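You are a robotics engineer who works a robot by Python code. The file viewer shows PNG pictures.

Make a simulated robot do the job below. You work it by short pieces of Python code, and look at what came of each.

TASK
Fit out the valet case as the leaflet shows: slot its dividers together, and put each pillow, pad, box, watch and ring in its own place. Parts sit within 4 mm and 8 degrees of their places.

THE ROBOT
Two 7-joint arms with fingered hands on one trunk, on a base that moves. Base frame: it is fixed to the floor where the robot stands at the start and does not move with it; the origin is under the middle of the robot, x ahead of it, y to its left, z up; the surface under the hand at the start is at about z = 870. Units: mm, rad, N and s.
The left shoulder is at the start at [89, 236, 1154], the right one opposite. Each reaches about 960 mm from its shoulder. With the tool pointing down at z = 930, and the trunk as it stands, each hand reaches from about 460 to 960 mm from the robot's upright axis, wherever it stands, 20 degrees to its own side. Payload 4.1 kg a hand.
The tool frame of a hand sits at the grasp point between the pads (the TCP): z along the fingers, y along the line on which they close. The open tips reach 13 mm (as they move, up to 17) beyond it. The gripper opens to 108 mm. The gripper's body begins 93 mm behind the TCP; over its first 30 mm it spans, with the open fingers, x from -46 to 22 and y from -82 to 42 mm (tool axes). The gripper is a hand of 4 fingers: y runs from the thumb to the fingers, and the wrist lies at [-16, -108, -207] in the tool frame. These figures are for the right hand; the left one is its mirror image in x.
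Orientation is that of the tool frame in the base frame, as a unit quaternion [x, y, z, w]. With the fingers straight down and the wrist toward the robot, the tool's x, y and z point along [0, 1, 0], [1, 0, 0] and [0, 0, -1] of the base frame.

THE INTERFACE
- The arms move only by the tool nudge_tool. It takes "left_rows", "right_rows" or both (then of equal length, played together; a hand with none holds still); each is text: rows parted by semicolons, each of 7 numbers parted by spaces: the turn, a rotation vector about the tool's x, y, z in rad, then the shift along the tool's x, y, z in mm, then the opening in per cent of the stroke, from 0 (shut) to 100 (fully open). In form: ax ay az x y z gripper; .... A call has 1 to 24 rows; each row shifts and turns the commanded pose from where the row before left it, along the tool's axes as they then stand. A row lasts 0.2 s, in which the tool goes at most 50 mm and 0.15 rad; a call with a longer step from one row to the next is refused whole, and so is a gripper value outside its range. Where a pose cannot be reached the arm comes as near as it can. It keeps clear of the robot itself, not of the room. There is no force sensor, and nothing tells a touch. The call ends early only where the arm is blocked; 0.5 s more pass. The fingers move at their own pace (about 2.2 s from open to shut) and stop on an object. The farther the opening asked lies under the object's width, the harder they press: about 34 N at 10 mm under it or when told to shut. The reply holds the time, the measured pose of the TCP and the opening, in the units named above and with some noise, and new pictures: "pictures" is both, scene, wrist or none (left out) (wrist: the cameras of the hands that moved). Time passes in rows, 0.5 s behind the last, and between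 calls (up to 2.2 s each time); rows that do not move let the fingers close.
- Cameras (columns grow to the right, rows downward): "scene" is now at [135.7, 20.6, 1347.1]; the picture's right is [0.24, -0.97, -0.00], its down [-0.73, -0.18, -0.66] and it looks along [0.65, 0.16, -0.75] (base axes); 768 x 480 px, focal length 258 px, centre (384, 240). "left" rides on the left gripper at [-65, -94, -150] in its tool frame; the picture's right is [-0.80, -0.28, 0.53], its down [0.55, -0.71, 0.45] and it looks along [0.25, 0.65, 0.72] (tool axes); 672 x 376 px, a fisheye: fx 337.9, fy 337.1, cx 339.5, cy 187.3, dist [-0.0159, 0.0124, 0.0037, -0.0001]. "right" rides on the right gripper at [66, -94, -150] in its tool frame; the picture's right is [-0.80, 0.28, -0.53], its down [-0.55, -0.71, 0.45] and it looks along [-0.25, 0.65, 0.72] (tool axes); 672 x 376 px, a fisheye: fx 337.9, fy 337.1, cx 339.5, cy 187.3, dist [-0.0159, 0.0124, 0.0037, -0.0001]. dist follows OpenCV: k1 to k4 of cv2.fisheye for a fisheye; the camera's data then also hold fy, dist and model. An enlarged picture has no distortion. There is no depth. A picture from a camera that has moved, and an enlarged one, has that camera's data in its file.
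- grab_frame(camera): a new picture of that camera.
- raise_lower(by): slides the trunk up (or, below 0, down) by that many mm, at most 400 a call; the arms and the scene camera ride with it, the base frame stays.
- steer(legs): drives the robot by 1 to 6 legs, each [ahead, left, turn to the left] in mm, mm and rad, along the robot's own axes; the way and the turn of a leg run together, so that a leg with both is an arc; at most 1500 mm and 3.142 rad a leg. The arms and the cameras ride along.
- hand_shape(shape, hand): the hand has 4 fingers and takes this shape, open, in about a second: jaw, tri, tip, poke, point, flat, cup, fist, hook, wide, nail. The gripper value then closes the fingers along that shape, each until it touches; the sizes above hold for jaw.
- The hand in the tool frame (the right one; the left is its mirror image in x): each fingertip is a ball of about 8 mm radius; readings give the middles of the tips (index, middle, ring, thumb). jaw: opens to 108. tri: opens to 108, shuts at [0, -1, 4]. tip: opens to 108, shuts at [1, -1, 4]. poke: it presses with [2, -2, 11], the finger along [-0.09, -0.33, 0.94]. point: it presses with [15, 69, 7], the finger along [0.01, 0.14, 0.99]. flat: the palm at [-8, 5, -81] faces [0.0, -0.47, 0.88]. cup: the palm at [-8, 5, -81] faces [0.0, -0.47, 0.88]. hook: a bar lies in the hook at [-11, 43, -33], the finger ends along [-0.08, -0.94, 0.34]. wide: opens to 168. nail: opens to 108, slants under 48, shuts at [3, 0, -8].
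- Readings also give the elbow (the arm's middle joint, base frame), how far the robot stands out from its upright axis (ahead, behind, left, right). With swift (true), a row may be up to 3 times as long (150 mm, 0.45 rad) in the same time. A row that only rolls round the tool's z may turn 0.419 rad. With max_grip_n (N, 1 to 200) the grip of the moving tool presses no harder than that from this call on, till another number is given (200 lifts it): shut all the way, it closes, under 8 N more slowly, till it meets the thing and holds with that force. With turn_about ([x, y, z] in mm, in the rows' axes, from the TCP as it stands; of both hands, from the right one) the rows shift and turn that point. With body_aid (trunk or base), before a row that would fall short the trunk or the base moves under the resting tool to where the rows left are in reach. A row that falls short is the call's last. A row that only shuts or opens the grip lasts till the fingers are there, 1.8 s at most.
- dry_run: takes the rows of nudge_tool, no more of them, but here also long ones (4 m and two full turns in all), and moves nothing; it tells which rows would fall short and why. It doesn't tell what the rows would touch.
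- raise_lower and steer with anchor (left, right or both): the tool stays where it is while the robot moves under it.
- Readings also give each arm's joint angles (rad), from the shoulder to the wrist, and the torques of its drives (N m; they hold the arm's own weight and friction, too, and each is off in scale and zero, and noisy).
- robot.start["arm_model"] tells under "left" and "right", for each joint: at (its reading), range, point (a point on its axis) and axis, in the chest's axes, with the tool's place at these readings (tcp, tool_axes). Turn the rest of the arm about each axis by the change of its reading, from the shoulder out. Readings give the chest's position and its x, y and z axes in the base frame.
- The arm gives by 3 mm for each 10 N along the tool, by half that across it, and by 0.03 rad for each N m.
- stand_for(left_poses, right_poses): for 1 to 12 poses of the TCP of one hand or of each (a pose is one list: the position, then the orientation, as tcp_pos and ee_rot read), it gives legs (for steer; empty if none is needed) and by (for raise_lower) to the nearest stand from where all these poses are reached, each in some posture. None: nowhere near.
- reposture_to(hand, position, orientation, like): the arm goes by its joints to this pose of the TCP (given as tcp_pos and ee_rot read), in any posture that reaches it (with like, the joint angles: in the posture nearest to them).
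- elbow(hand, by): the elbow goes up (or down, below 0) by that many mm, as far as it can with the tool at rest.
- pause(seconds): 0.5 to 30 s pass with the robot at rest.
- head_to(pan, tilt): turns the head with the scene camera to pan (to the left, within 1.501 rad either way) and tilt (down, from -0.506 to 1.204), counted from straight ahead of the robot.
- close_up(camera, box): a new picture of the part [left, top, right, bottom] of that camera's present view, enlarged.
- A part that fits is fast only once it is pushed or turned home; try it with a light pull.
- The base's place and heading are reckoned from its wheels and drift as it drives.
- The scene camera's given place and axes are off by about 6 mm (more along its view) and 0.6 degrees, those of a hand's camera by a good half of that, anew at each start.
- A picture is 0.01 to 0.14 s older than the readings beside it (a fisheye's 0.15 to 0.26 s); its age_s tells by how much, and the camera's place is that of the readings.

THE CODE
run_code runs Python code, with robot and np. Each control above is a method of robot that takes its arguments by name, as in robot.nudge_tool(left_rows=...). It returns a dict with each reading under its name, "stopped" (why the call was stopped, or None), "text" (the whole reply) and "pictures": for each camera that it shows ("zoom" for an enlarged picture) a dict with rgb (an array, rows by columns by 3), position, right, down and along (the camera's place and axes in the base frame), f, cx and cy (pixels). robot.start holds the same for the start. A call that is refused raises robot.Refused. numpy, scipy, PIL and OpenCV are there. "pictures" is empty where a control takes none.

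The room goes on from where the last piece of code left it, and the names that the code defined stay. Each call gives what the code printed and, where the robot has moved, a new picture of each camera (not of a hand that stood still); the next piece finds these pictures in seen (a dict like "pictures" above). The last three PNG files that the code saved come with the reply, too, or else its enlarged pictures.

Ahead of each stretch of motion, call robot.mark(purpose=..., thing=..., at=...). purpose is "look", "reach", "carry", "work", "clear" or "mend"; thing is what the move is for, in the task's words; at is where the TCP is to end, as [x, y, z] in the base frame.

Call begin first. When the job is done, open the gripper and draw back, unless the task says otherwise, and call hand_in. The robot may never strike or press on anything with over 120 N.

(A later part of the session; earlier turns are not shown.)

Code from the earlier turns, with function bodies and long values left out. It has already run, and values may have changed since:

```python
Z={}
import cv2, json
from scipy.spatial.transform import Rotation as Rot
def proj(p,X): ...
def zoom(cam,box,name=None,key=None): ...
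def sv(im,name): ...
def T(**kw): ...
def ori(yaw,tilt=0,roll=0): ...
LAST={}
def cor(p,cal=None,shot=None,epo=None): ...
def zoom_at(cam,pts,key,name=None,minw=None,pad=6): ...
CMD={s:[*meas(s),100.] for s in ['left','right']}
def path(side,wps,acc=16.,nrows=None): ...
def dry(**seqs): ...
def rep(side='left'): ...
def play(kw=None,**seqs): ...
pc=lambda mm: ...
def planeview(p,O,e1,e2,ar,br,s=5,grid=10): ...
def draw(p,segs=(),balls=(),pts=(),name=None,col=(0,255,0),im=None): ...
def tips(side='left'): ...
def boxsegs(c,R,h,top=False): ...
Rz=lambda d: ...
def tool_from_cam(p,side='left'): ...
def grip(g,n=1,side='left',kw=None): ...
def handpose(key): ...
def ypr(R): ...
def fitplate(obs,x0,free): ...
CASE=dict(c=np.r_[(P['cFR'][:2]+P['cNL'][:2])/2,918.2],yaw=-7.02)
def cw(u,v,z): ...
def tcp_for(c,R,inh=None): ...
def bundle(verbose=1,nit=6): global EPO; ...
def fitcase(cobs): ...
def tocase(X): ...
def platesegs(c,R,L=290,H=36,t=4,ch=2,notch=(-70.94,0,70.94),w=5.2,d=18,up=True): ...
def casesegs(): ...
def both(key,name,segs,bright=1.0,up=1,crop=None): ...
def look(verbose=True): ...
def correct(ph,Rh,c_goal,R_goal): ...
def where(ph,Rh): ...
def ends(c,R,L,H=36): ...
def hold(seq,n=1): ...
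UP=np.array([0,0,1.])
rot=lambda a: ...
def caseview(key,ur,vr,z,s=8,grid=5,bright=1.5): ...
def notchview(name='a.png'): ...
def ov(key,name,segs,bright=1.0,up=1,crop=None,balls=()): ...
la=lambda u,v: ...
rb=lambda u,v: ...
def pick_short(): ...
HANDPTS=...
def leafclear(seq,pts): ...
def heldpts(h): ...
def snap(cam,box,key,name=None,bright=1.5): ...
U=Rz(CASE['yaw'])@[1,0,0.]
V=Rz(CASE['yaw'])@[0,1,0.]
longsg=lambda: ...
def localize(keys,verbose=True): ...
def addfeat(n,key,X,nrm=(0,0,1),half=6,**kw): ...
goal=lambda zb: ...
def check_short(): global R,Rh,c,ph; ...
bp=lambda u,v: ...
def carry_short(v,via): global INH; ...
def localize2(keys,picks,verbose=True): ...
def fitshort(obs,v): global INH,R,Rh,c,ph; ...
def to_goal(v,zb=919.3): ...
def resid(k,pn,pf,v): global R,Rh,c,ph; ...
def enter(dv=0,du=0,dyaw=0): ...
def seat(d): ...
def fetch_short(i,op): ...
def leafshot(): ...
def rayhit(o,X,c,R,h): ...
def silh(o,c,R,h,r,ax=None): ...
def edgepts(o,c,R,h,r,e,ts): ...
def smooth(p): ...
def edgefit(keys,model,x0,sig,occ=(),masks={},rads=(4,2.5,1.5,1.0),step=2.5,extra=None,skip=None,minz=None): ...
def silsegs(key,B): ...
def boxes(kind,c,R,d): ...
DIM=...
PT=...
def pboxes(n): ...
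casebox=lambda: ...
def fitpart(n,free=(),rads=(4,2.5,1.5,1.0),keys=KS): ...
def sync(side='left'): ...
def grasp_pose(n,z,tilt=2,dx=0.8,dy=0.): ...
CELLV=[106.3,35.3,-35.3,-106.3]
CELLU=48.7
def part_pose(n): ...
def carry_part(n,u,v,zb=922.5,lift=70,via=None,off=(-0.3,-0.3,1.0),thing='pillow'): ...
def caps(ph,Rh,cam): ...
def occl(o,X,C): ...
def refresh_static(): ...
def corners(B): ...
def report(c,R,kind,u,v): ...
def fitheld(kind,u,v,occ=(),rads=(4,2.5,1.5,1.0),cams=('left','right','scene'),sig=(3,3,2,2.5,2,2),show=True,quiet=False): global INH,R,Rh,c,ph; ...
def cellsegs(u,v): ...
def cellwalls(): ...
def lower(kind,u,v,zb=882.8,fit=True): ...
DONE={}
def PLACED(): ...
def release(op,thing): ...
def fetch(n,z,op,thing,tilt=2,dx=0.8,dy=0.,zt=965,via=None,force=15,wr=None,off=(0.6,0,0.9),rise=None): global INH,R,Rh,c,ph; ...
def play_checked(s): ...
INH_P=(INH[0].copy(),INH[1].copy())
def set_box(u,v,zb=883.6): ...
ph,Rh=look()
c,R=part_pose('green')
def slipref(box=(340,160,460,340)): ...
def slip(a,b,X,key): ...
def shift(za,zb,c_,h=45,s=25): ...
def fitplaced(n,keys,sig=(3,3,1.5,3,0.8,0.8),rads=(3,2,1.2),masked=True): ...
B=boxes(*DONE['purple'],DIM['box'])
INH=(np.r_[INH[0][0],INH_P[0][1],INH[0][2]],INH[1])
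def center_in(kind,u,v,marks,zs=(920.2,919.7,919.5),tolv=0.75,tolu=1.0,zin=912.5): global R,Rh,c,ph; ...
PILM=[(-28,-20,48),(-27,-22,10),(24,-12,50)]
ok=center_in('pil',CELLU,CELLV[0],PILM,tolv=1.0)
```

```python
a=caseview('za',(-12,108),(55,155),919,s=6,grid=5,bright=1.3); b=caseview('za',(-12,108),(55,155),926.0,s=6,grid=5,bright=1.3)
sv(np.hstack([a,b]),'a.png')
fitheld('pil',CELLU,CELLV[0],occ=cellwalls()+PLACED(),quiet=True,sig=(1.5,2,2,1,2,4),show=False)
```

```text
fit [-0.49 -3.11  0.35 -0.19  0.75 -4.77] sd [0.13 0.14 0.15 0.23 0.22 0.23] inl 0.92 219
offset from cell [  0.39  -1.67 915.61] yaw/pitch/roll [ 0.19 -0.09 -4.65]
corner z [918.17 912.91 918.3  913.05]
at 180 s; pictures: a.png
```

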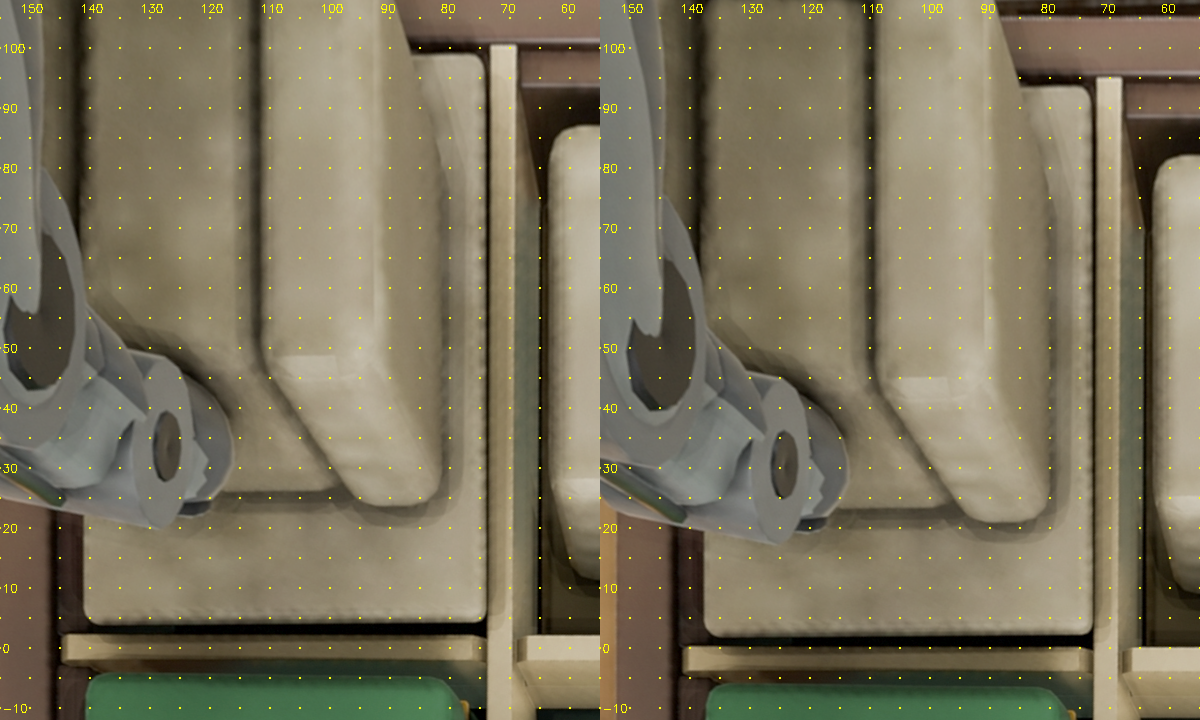

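```python
robot.mark(purpose='mend',thing='pillow',at=(CMD['left'][0]+V*1.1-UP*29).tolist())
p0,R0,g0=CMD['left']
play(left=hold(path('left',[dict(p=p0+UP*8+V*1.1,v=4)])))
fitheld('pil',CELLU,CELLV[0],occ=cellwalls()+PLACED(),quiet=True,sig=(1.5,2.5,2,1,2,4),show=False)
def gapview(u,v,name='a.png',T=5):
    zoom('left',[290,160,480,376],None,'za'); zb=tocase(c)[2]; ims=[]
    for ur in[(u+25,u+58),(u-56,u-23)]: ims.append(np.hstack([caseview('za',ur,(v-42,v+42),z,s=8,grid=5,bright=1.3) for z in(919,zb+T-0.6)]))
    sv(np.vstack(ims),name); print('planes',919,zb+T-0.6,'camera',tocase(cor(Z['za'])['position']))
gapview(CELLU,CELLV[0])
```

```text
t 180.9 rows 4
left meas [641.1 441.2 964.9] -cmd [ 0.7   0.92 -0.75] rot err deg [-0.04  0.08  0.05] w 48.1 chest z 1359.7 elbow [191.0, 432.5, 1229.0]
fit [ 0.19  1.43 -0.29 -0.69 -0.25  2.86] sd [0.11 0.19 0.19 0.24 0.28 0.31] inl 0.82 305
offset from cell [ -0.27  -0.3  920.15] yaw/pitch/roll [-0.61  0.2  -1.79]
corner z [921.32 919.29 921.   918.97]
planes 919 924.5454897020938 camera [ -54.94   44.63 1119.25]
at 181 s; pictures: scene, left, a.png
```

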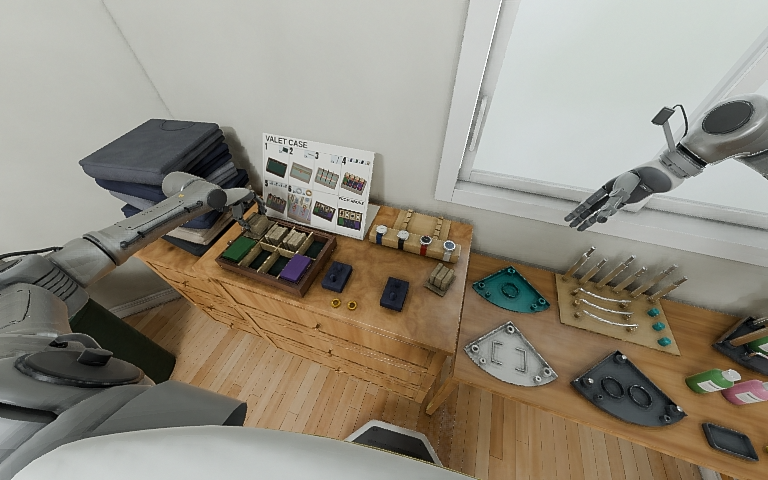

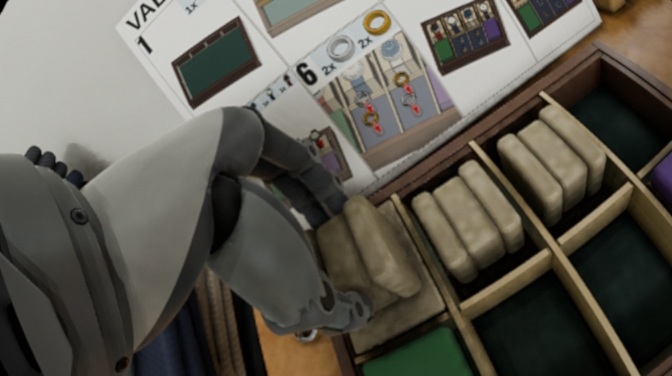

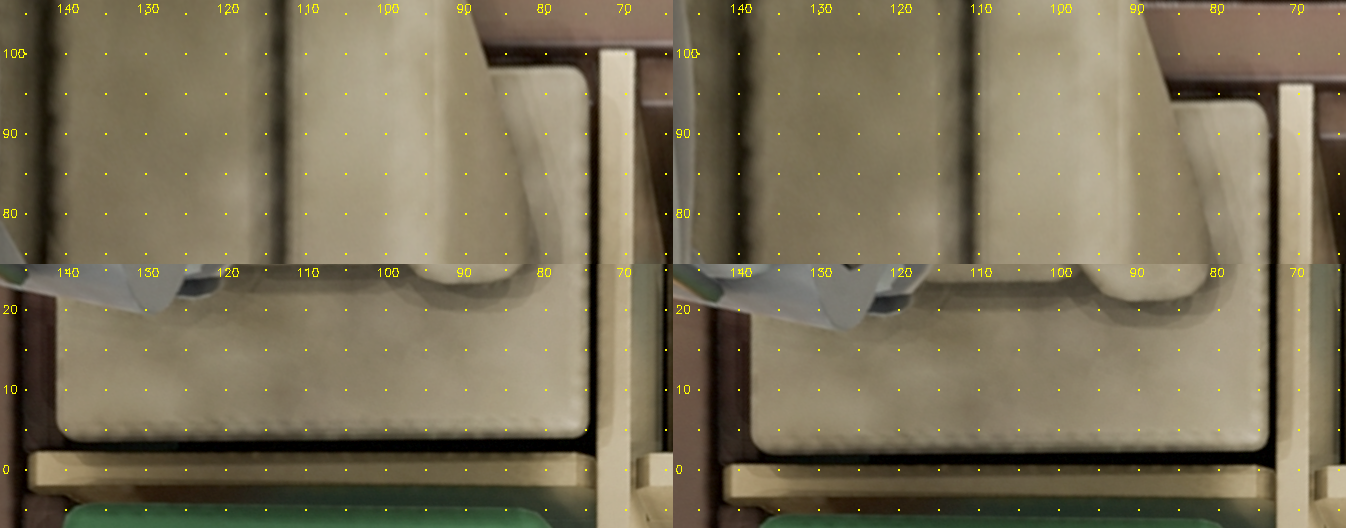

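```python
def enter_part(kind,u,v,marks,du=0,dv=0,dyaw=0,zin=912.5):
    global ph,Rh,c,R
    za=zoom('left',[290,160,480,376],None,'za'); uvs=[np.clip(proj(cor(za),c+R@np.array(m,float)),62,608) for m in marks]
    p0,R0,g=CMD['left']; b=p0+U*du+V*dv; dz=tocase(c)[2]-zin; R1=Rz(dyaw)@R0
    play(left=hold([(b-UP*dz*f,R1,g) for f in(0.08,0.3,0.62,1.0)]))
    ph,Rh=look(False); c,R=where(ph,Rh); report(c,R,kind,u,v); zb=zoom('left',[290,160,480,376],None,'zb')
    sh=[shift(za,zb,uv,h=35) for uv in uvs]; print('slip px',[(int(a),int(b),m) for a,b,m in sh])
    ok=max(np.hypot(a,b) for a,b,m in sh)<4 and tocase(c)[2]<zin+1.8
    if not ok: sv(np.hstack([(255*(z_['rgb']/255.)**0.7).astype(np.uint8) for z_ in(za,zb)]),'b.png')
    return ok
robot.mark(purpose='carry',thing='pillow',at=(CMD['left'][0]-UP*37).tolist())
ok=enter_part('pil',CELLU,CELLV[0],PILM,dv=0.2); print(ok)
if ok: lower('pil',CELLU,CELLV[0])
```

```text
t 182.4 rows 5
left meas [640.5 441.2 958.2] -cmd [0.07 0.72 0.19] rot err deg [-0.04  0.08  0.05] w 48.1 chest z 1359.7 elbow [188.6, 434.1, 1227.0]
offset from cell [ -0.15  -0.02 912.7 ] yaw/pitch/roll [-0.6   0.23 -1.81]
corner z [913.91 911.86 913.54 911.49]
slip px [(0, 0, 0.99), (0, 0, 0.98), (0, 0, 0.99)]
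True
t 184.1 rows 6
left meas [640.7 441.5 929.5] -cmd [0.27 1.02 1.4 ] rot err deg [-0.04  0.08  0.05] w 47.7 chest z 1359.7 elbow [196.3, 426.1, 1208.8]
fit [ 0.04  1.36 -0.44  0.94 -0.14  1.  ] sd [0.33 0.23 0.17 0.32 0.39 0.31] inl 0.98 122
offset from cell [ -0.65   0.74 883.48] yaw/pitch/roll [ 0.33  0.18 -0.77]
corner z [884.06 883.19 883.77 882.9 ]
at 184 s; pictures: scene, left, a.png
```

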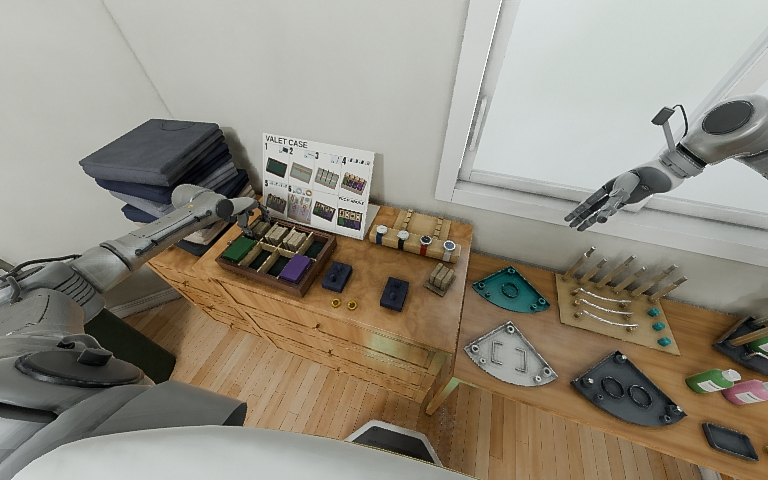

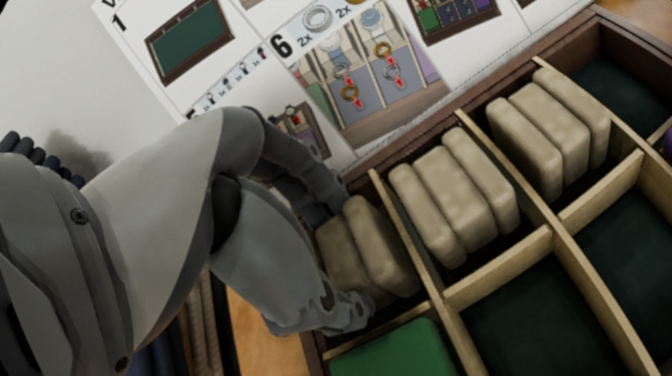

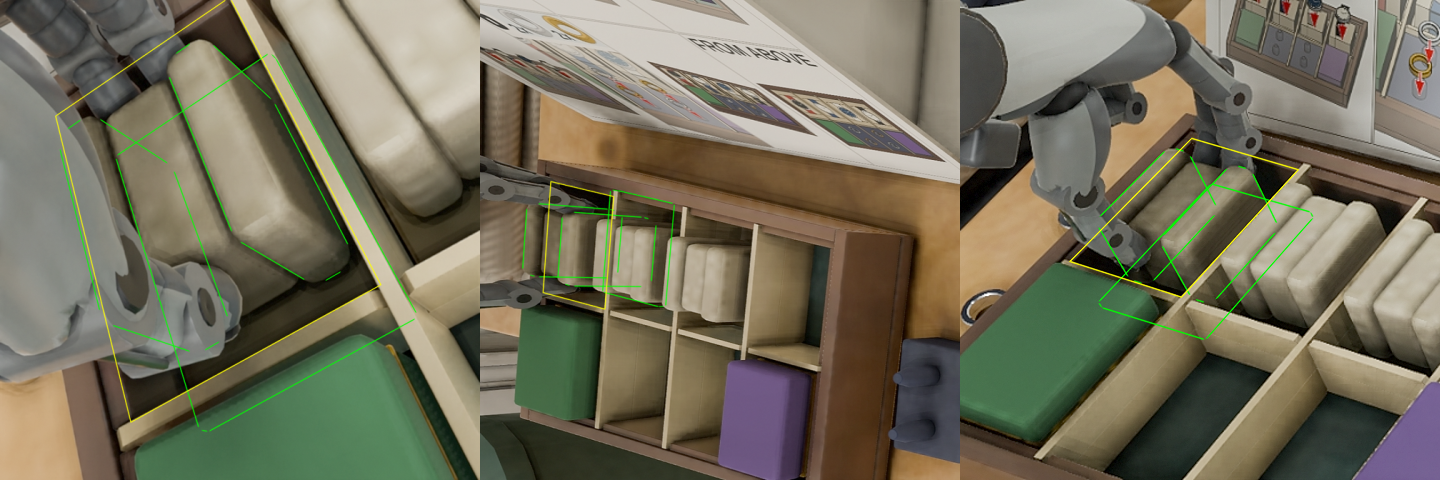

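```python
DONE['pil3']=('pil',c.copy(),Rz(CASE['yaw']))
release(61,'pillow')
fetch('pil4',914.8,74,'pillow',wr=(45,58),zt=968,off=(1.0,0.4,1.3))
INH=(np.r_[INH[0][0],INH_P[0][1],INH[0][2]],INH[1]@Rz(0.7))
play_checked(carry_part('pil4',CELLU,CELLV[3],zb=922,lift=70,off=(1.0,0.9,0.7)))
fitheld('pil',CELLU,CELLV[3],occ=PLACED()+cellwalls(),show=False); gapview(CELLU,CELLV[3])
```

```text
t 185.5 rows 1
left meas [640.8 441.5 929.6] -cmd [0.37 1.02 1.5 ] rot err deg [-0.04  0.08  0.05] w 61.5 chest z 1359.7 elbow [196.3, 426.1, 1208.8]
21 leaflet 71
t 190.8 rows 21
left meas [ 605.  -193.6  914. ] -cmd [-1.32  0.33  0.5 ] rot err deg [0.02 0.09 0.07] w 74.3 chest z 1360.4 elbow [315.2, 145.3, 1059.3]
t 192.3 rows 1
left meas [ 605.  -193.6  913.8] -cmd [-1.32  0.33  0.3 ] rot err deg [-0.04  0.19 -0.19] w 52.3 chest z 1360.4 elbow [315.2, 145.3, 1059.3]
[[-8.2, 34.5, 4.5], [8.6, 31.6, 3.8], [26.9, -7.2, -61.4], [3.2, -35.5, 2.1]]
left86 n 0 shot [0. 0. 0.] [0. 0. 0.] px med/max None None
hand true [ 606.86 -194.01  914.45] -cmd [ 0.54 -0.08  0.95] rot [0.01 0.24 0.03]
[ 1.49 -1.17 45.23]
17 leaflet 96
t 197.2 rows 18
left meas [614.8 229.1 966.9] -cmd [-0.06  2.05  0.32] rot err deg [-0.02  0.23 -0.28] w 48.7 chest z 1359.7 elbow [183.8, 393.5, 1149.5]
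[[-9.0, 31.4, 3.5], [8.6, 31.6, 3.8], [26.6, -4.4, -70.5], [3.5, -33.4, 3.4]]
left87 n 19 shot [ 0.29 -0.45 -0.46] [0.06 0.   0.02] px med/max 0.07 4.0
hand true [615.68 228.06 968.46] -cmd [0.82 1.01 1.88] rot [ 0.09  0.29 -0.18]
fit [ 0.87  0.63 -0.28  0.56 -0.62  0.7 ] sd [0.1  0.1  0.13 0.15 0.23 0.21] inl 0.99 366
offset from cell [  0.36   0.86 922.91] yaw/pitch/roll [ 0.38 -0.23  0.82]
corner z [922.26 923.19 922.63 923.56]
planes 919 927.3115182689911 camera [ -54.45 -173.74 1120.42]
at 197 s; pictures: scene, left, a.png
```

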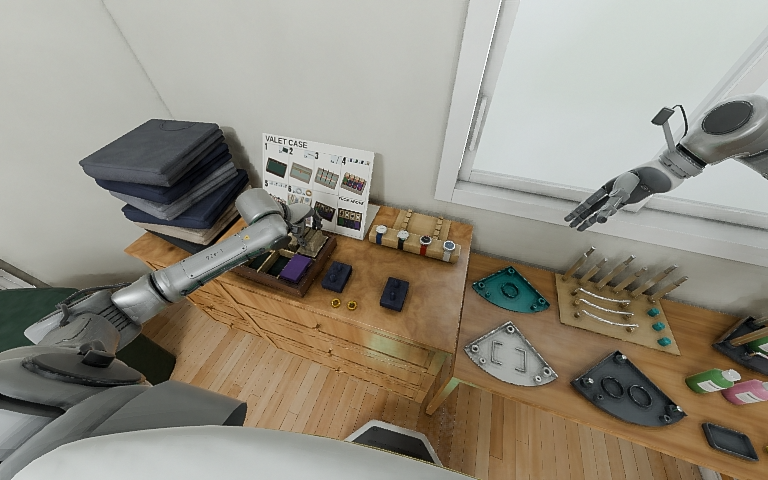

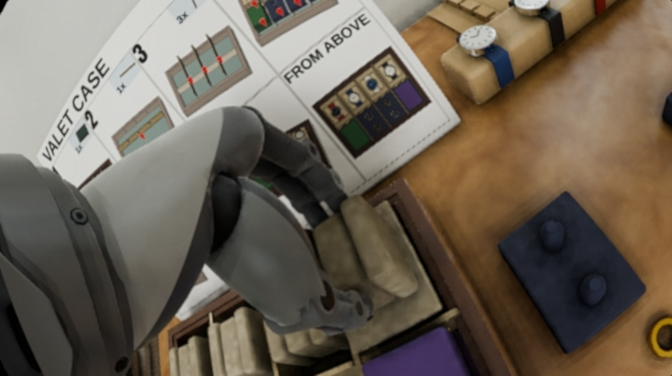

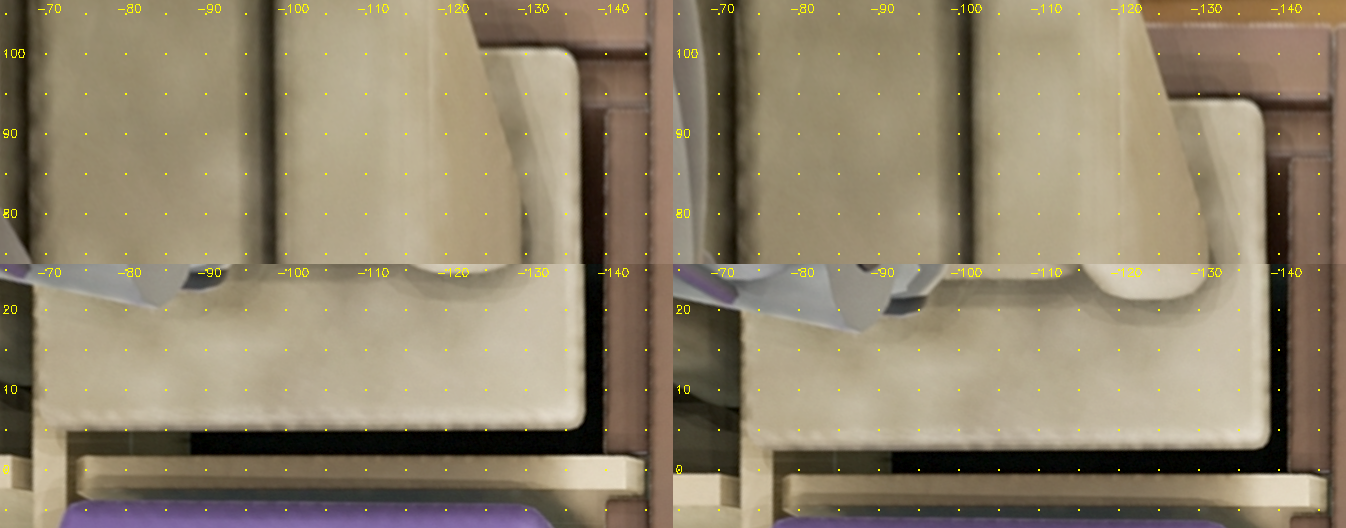

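```python
def centre(kind,u,v,z=920.4,tolv=0.7,tolu=0.9,n=2):
    global ph,Rh,c,R
    for i in range(n):
        pc_,Rc_=correct(ph,Rh,cw(u,v,z-0.4*i),Rz(CASE['yaw']))
        if i>0: pc_[:2]=CMD['left'][0][:2]+0.75*(pc_-CMD['left'][0])[:2]
        play(left=hold(path('left',[dict(p=pc_,R=Rc_,v=3)]))); ph,Rh=look(False); c,R=where(ph,Rh); report(c,R,kind,u,v)
        o=tocase(c)-[u,v,0]; yw=ypr(Rz(CASE['yaw']).T@R)
        if abs(o[1])+abs(np.radians(yw[0]))*45<tolv and abs(o[0])<tolu: break
    return o
o=centre('pil',CELLU,CELLV[3],tolv=1.0)
ok=enter_part('pil',CELLU,CELLV[3],PILM,du=-0.5*o[0],dv=-0.5*o[1]); print(ok)
if ok: lower('pil',CELLU,CELLV[3])
```

```text
t 198.3 rows 3
left meas [614.6 226.6 965. ] -cmd [-0.04 -0.27  0.91] rot err deg [0.15 0.26 0.  ] w 47.9 chest z 1359.7 elbow [187.9, 394.6, 1148.0]
offset from cell [  0.6   -0.65 920.48] yaw/pitch/roll [0.4  0.12 0.15]
corner z [920.49 920.66 920.3  920.47]
t 199.8 rows 5
left meas [615.1 229.  957.3] -cmd [0.72 1.77 1.19] rot err deg [0.14 0.1  0.17] w 48.0 chest z 1358.9 elbow [185.3, 392.2, 1144.3]
offset from cell [  0.8    0.57 913.81] yaw/pitch/roll [ 0.47 -0.11  0.17]
corner z [913.63 913.82 913.81 914.  ]
slip px [(-6, -1, 0.97), (4, -6, 0.98), (-4, -3, 0.87)]
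False
at 200 s; pictures: scene, left, b.png
```

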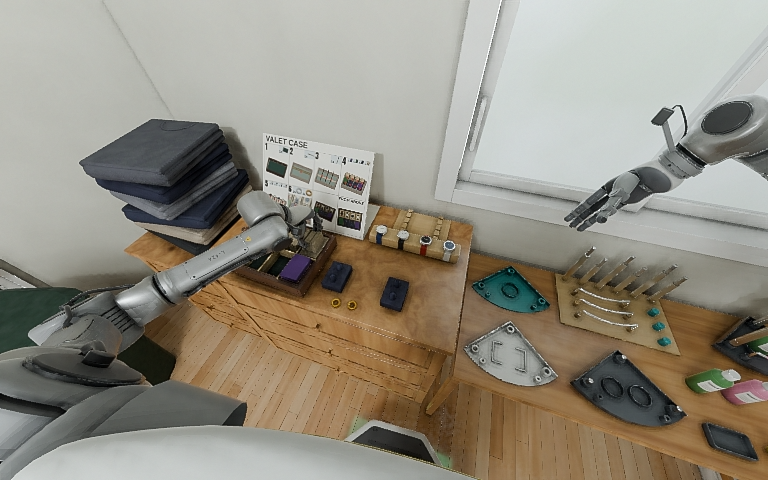

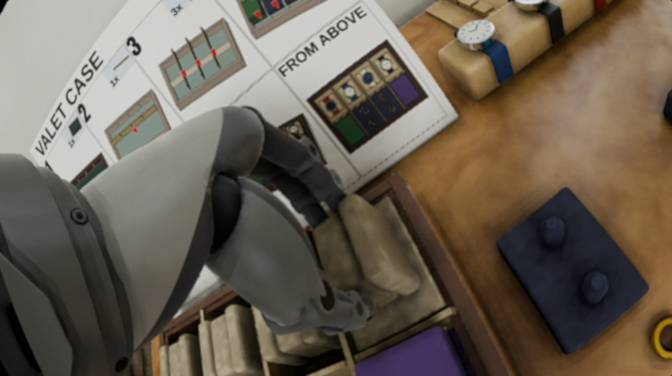

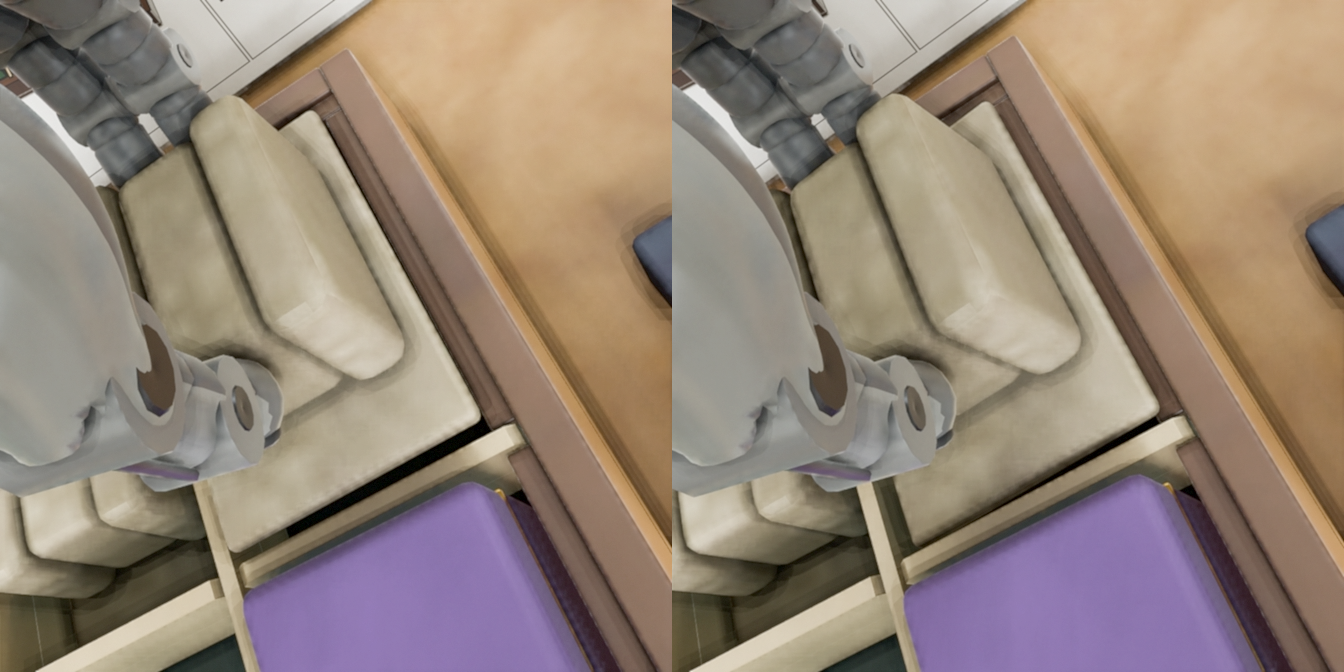

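```python
robot.mark(purpose='mend',thing='pillow',at=(CMD['left'][0]+V*0.9-UP*29).tolist())
p0,R0,g0=CMD['left']
play(left=hold(path('left',[dict(p=p0+UP*7+V*0.9-U*0.5,R=Rz(-0.3)@R0,v=4)])))
fitheld('pil',CELLU,CELLV[3],occ=cellwalls()+PLACED(),quiet=True,sig=(1.5,2.5,2,1,2,4),show=False); gapview(CELLU,CELLV[3])
```

```text
t 200.9 rows 3
left meas [615.5 229.  963. ] -cmd [ 1.51  0.81 -0.11] rot err deg [ 0.29 -0.07 -0.02] w 47.5 chest z 1359.2 elbow [185.7, 395.2, 1149.9]
fit [-0.35 -1.05 -0.09 -0.01  0.43 -1.56] sd [0.11 0.1  0.15 0.16 0.25 0.23] inl 0.94 363
offset from cell [  0.55  -0.11 918.91] yaw/pitch/roll [-0.09  0.15 -1.46]
corner z [919.85 918.2  919.61 917.96]
planes 919 923.3068922334709 camera [ -54.07 -170.4  1117.58]
at 201 s; pictures: scene, left, a.png
```

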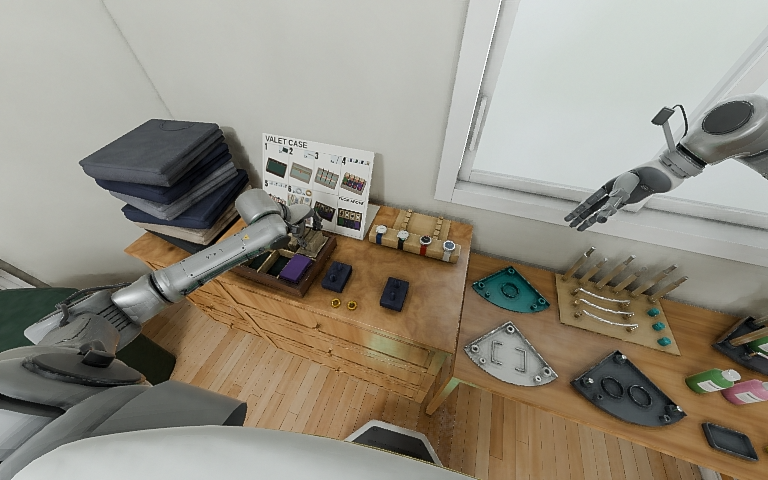

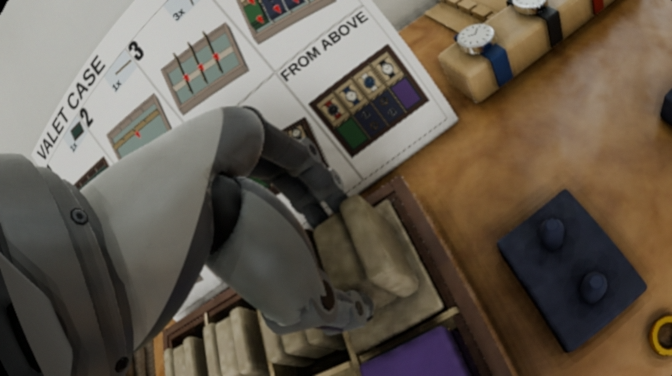

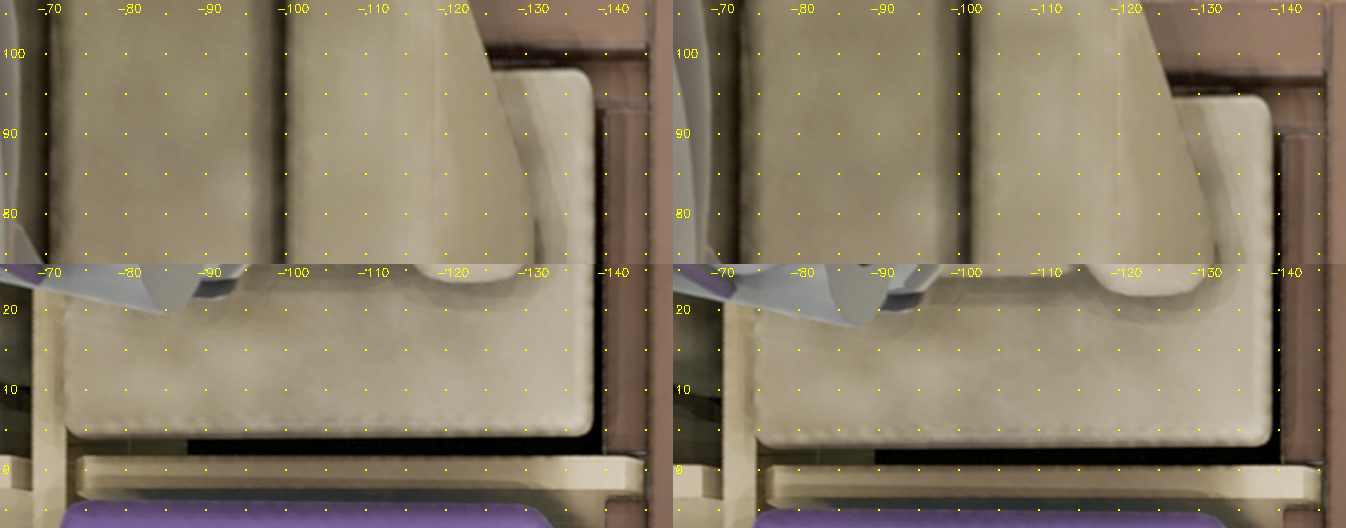

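```python
robot.mark(purpose='carry',thing='pillow',at=(CMD['left'][0]-UP*36).tolist())
ok=enter_part('pil',CELLU,CELLV[3],PILM,du=-0.5,dv=0.1); print(ok)
if ok: lower('pil',CELLU,CELLV[3])
```

```text
t 202.4 rows 5
left meas [614.4 229.  957.1] -cmd [0.89 0.66 0.39] rot err deg [ 0.29 -0.07 -0.02] w 47.5 chest z 1359.2 elbow [183.6, 392.9, 1145.4]
offset from cell [ -0.5   -0.08 912.11] yaw/pitch/roll [-0.07  0.17 -1.47]
corner z [913.08 911.41 912.8  911.14]
slip px [(0, 0, 0.99), (-1, 0, 0.98), (0, 0, 0.91)]
True
t 204.1 rows 6
left meas [614.6 229.3 928.2] -cmd [1.09 0.96 0.8 ] rot err deg [ 0.29 -0.07 -0.02] w 47.5 chest z 1359.2 elbow [182.9, 383.2, 1131.3]
fit [-0.16  0.18 -0.03 -0.2  -0.07  0.34] sd [0.33 0.19 0.18 0.29 0.4  0.27] inl 0.94 129
offset from cell [ -1.23  -0.63 883.58] yaw/pitch/roll [-0.24  0.08 -1.08]
corner z [884.26 883.04 884.13 882.91]
at 204 s; pictures: scene, left, a.png
```

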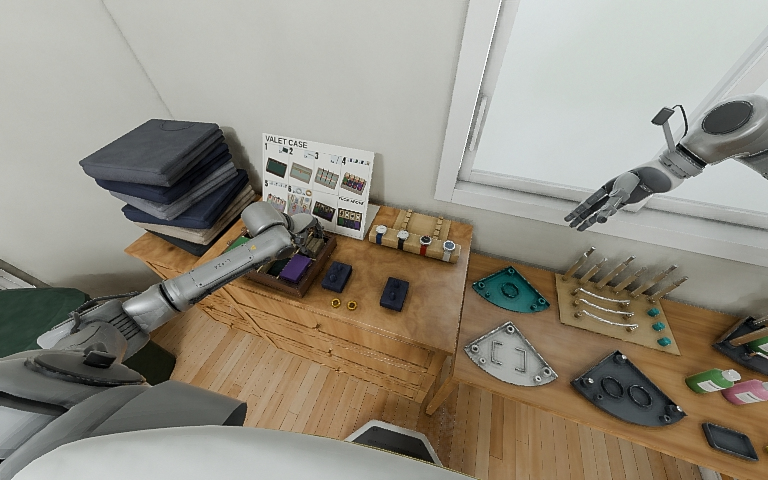

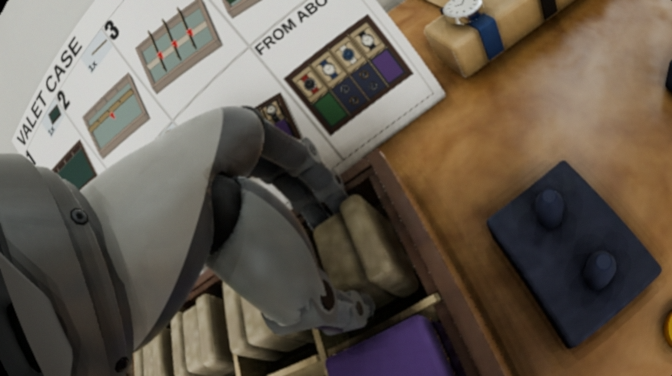

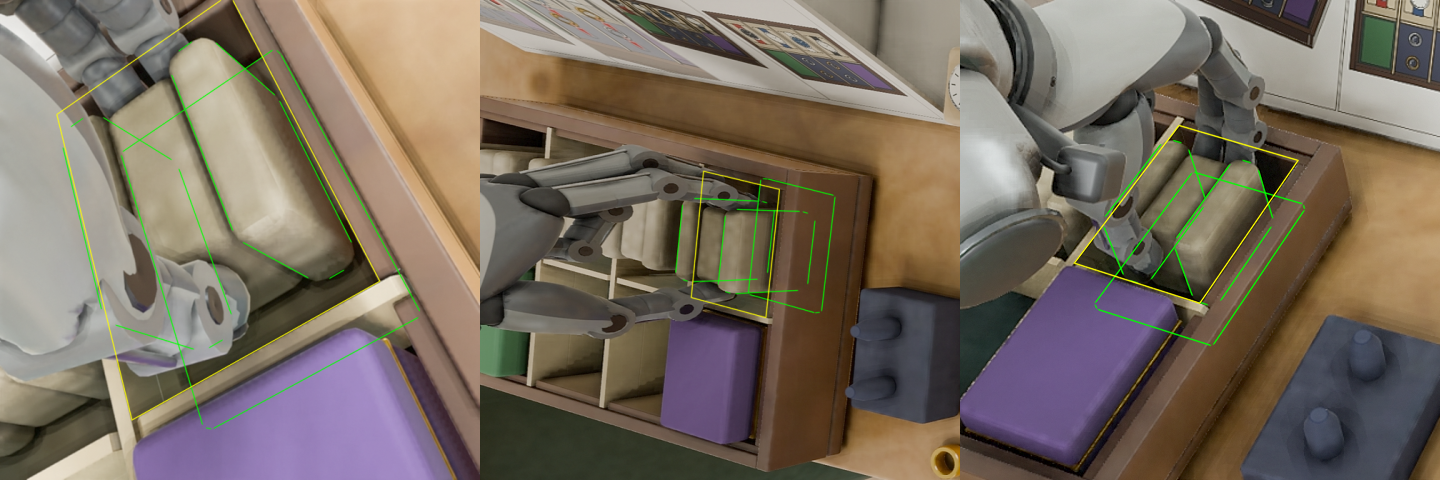

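```python
DONE['pil4']=('pil',c.copy(),Rz(CASE['yaw']))
r=release(61,'pillow'); print(r['left_fingertips'])
ph,Rh=look(); refresh_static()
cp,Rp=part_pose('pad1'); Bp=boxes('pad',cp,Rp,DIM['pad']); pts=np.vstack([corners(Bp),corners(Bp)+[0,0,24]])
ims=[]
for cam in('left','right','scene'):
    zoom_at(cam,pts,'pd'+cam,minw={'scene':(64,40),'right':(60,60),'left':(100,100)}[cam],pad=4)
    print(Z['pd'+cam]['rgb'].shape)
    ov('pd'+cam,'pd_%s.png'%cam,silsegs('pd'+cam,Bp),2.0)
```

```text
t 205.5 rows 1
left meas [614.6 229.3 928.4] -cmd [1.09 0.96 1.  ] rot err deg [ 0.29 -0.07 -0.02] w 61.8 chest z 1359.2 elbow [182.9, 383.2, 1131.3]
[[-9.2, 37.5, 4.1], [9.4, 37.7, 4.7], [26.9, -7.3, -60.6], [4.2, -38.2, 3.4]]
left93 n 17 shot [ 0.07  0.09 -0.5 ] [0.02 0.06 0.02] px med/max 0.08 4.6
hand true [614.44 228.25 929.39] -cmd [ 0.93 -0.1   1.99] rot [0.23 0.18 0.05]
(672, 672, 3)
(672, 672, 3)
(480, 768, 3)
at 206 s; pictures: scene, left, pd_left.png, pd_right.png, pd_scene.png
```

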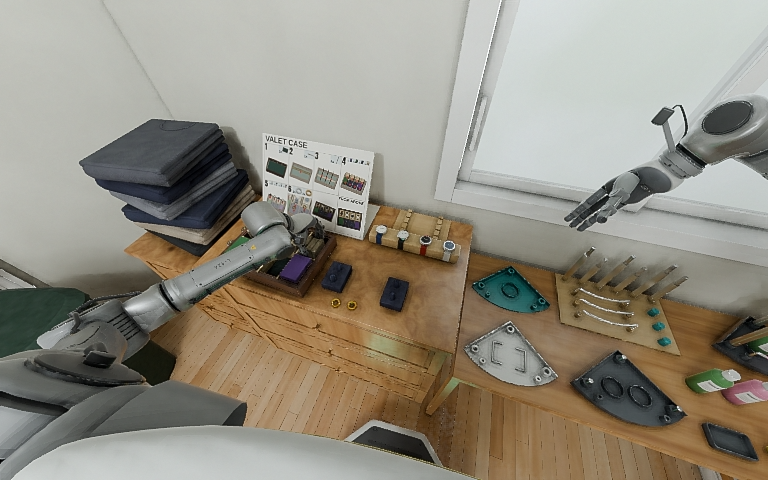

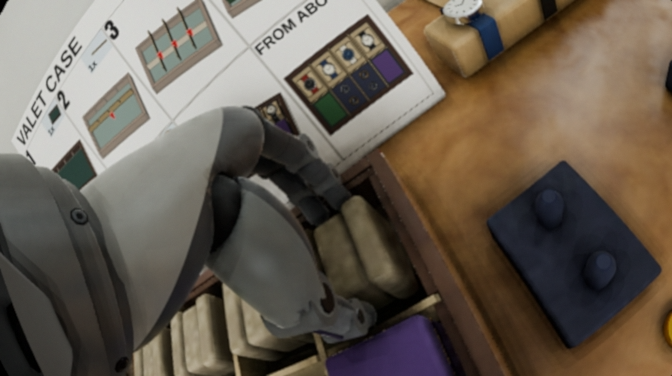

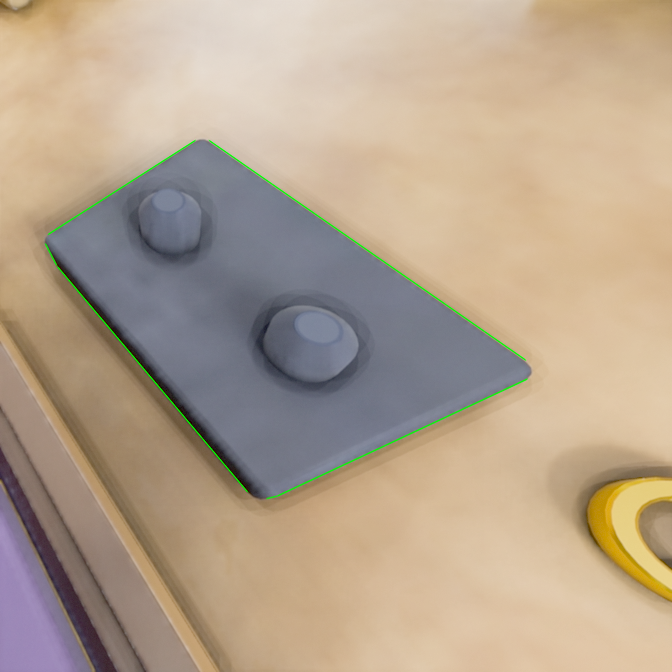

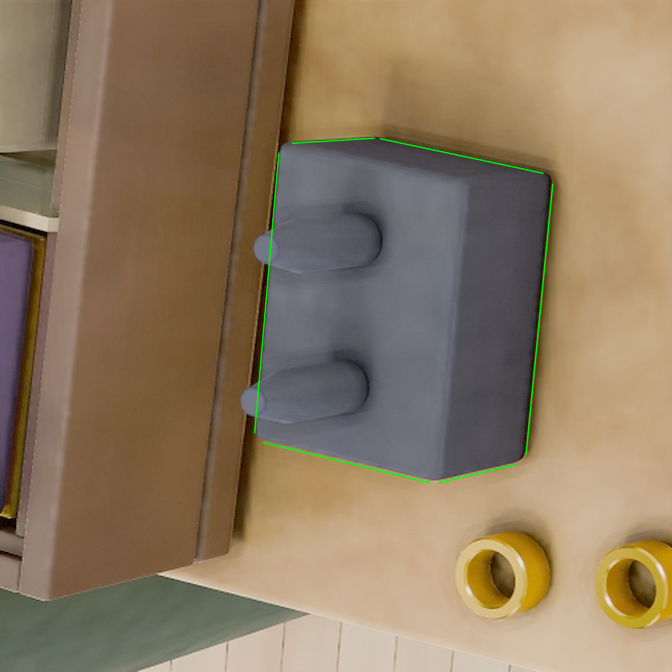

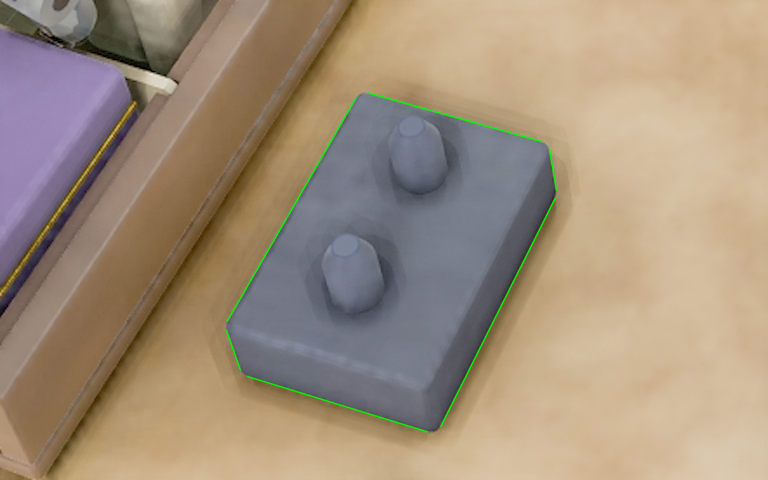

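```python
for nm,a in(('far',dict(pdleft=(168.5,200.5),pdright=(266,247),pdscene=(412,127))),('near',dict(pdleft=(318,327),pdright=(253,401),pdscene=(346,245)))):
    X,e=T(**a); print(nm,X,e,Rp.T@(X-cp))
def circ(c,R,r,n=24):
    t=np.linspace(0,2*np.pi,n+1); X=c+r*(np.outer(np.cos(t),R[:,0])+np.outer(np.sin(t),R[:,1])); return list(zip(X[:-1],X[1:]))
PEG=dict(s=22.,r=8.,rt=4.2,h=24.,hc=15.)
def pegsegs(c,R):
    S=[]; H=DIM['pad']['H']
    for s in(-1,1):
        for z,r in((H,PEG['r']),(H+PEG['hc'],PEG['r']),(H+PEG['h'],PEG['rt'])): S+=circ(c+R@np.array([s*PEG['s'],0,z]),R,r)
    return S
ims=[]
for k,cr in(('pdleft',(100,130,400,430)),('pdright',(200,170,500,470)),('pdscene',(250,60,550,360))):
    ims.append(np.vstack([ov(k,None,sg,2.0,up=1.6,crop=cr) for sg in([],pegsegs(cp,Rp))]))
sv(np.hstack(ims),'a.png')
print(HANDPTS)
```

```text
far [563.25 121.72 920.85] [0.4, 0.7, 0.3] [22.58  0.1  51.65]
near [519.33 125.46 921.08] [0.3, 0.4, 0.1] [-21.5    0.07  51.88]
[[ -25   45  -85]
 [ -25   45  -35]
 [ -25   20   12]
 [ -25  -30   10]
 [ -25  -82 -110]
 [ -25 -150 -207]
 [  51   45  -85]
 [  51   45  -35]
 [  51   20   12]
 [  51  -30   10]
 [  51  -82 -110]
 [  51 -150 -207]
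 [ -85 -110 -150]
 [ -85  -75 -135]]
at 206 s; pictures: a.png
```

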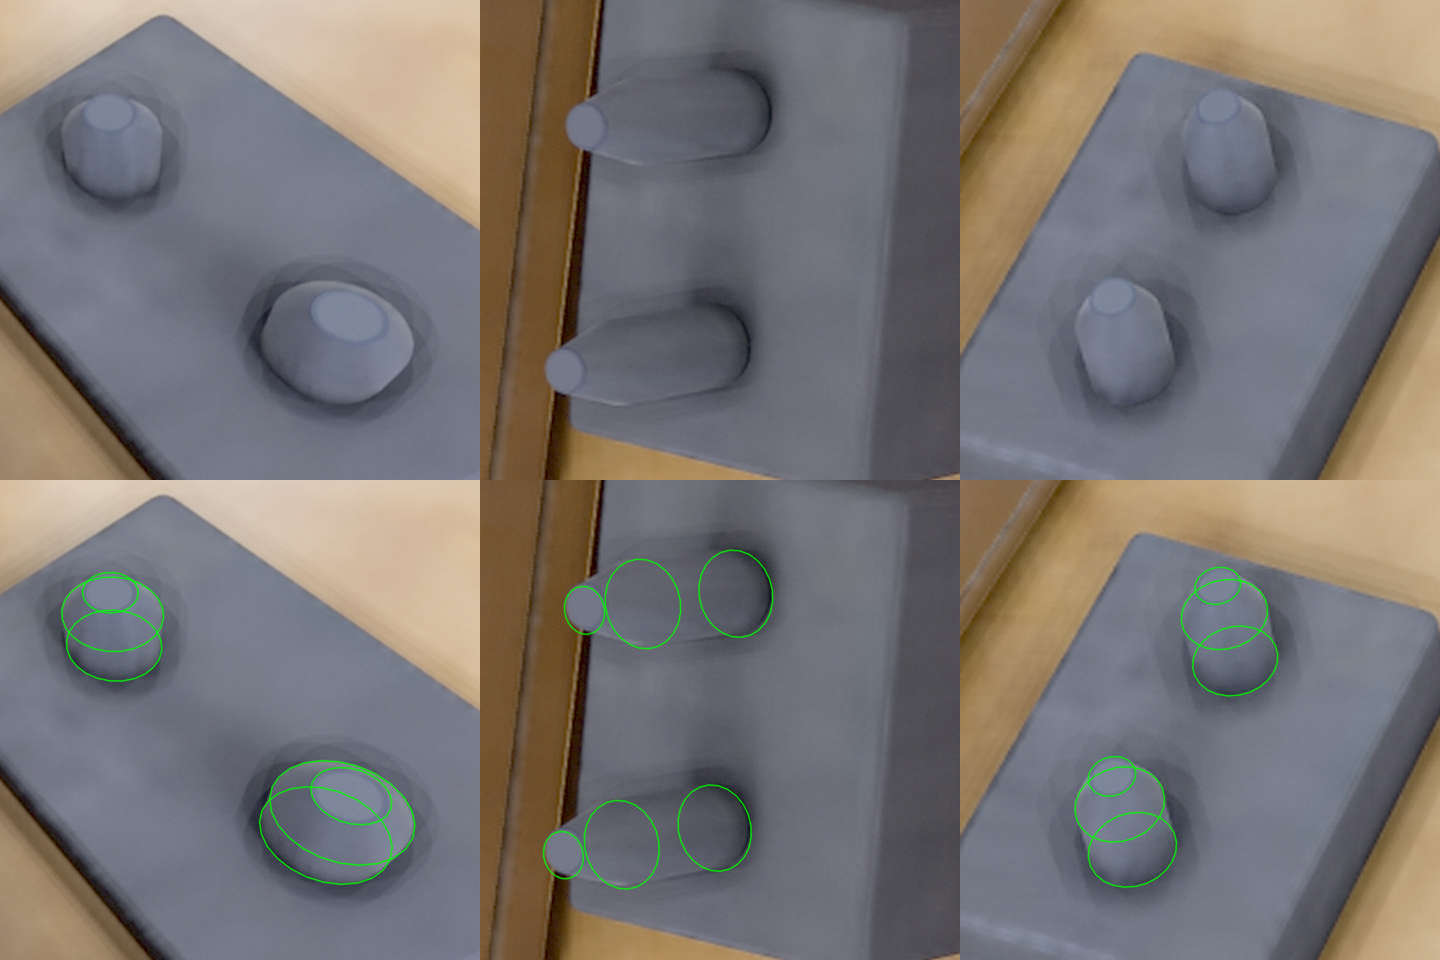

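```python
DYAW=3.2
def grasp_pose(n,z,tilt=2,dx=0.8,dy=0.):
    k,x,y,a=PT[n]; R=ori(a+(DYAW if k=='pad' else 0),tilt); return np.array([x,y,z])-R[:,0]*dx-R[:,1]*dy,R
PT['pad1'][1]+=0.3
g,Rg=grasp_pose('pad1',913.4,1,1.3,1.1); off=np.array([0.7,0.2,1.0]); g=g-off; p0,R0,g0=CMD['left']
robot.mark(purpose='reach',thing='pad',at=g.tolist())
w=[dict(p=np.r_[p0[:2],p0[2]+16],v=14,r=0),dict(p=np.r_[p0[:2],965],v=28,r=16),dict(p=np.r_[g[:2],965],R=Rg,g=pc(74),r=22),dict(p=g+UP*20,v=20,r=0),dict(p=g,v=9)]
s=path('left',w); cl=leafclear(s,HANDPTS+[0,25,0]); print(len(s),'leaflet',round(cl)); assert cl>8
play_checked(hold(s))
ph,Rh=look(); cp,Rp=part_pose('pad1'); print('pad in tool',Rh.T@(cp-ph),ypr(Rp.T@Rh@ori(0).T))
ft=np.array(LAST['left_fingertips']); print('tips in pad frame',(ph+ft@Rh.T-cp)@Rp)
refresh_static()
pts=np.vstack([corners(boxes('pad',cp,Rp,DIM['pad'])),ph+UP*20])
ims=[]
for cam in('left','right'):
    zoom_at(cam,pts,'pd'+cam,minw={'scene':(64,40),'right':(60,60),'left':(100,100)}[cam],pad=4)
    im=ov('pd'+cam,None,pegsegs(cp,Rp),1.6,balls=[(ph+Rh@f,8) for f in ft[[0,1,3]]]); ims.append(cv2.resize(im,(672,672)))
sv(np.hstack(ims),'a.png')
```

```text
10 leaflet 82
t 207.9 rows 11
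left meas [539.7 122.  913. ] -cmd [ 0.49 -0.09  0.62] rot err deg [-0.06  0.11 -0.23] w 74.5 chest z 1359.7 elbow [152.3, 336.8, 1076.7]
[[-10.0, 44.4, 3.5], [9.5, 43.0, 4.5], [26.5, -7.0, -59.6], [4.7, -43.9, 2.9]]
left94 n 22 shot [-0.45 -1.41 -1.66] [-0.05  0.02  0.01] px med/max 0.06 0.5
hand true [540.52 121.62 915.75] -cmd [ 1.31 -0.47  3.37] rot [ 0.05  0.12 -0.11]
pad in tool [ 1.92 -0.25 46.55] [ 3.09 -0.88  0.04]
tips in pad frame [[ 44.56  -9.56  43.73]
 [ 42.13   9.83  42.72]
 [ -9.69  24.01 106.06]
 [-44.4    0.36  42.98]]
at 208 s; pictures: scene, left, a.png
```

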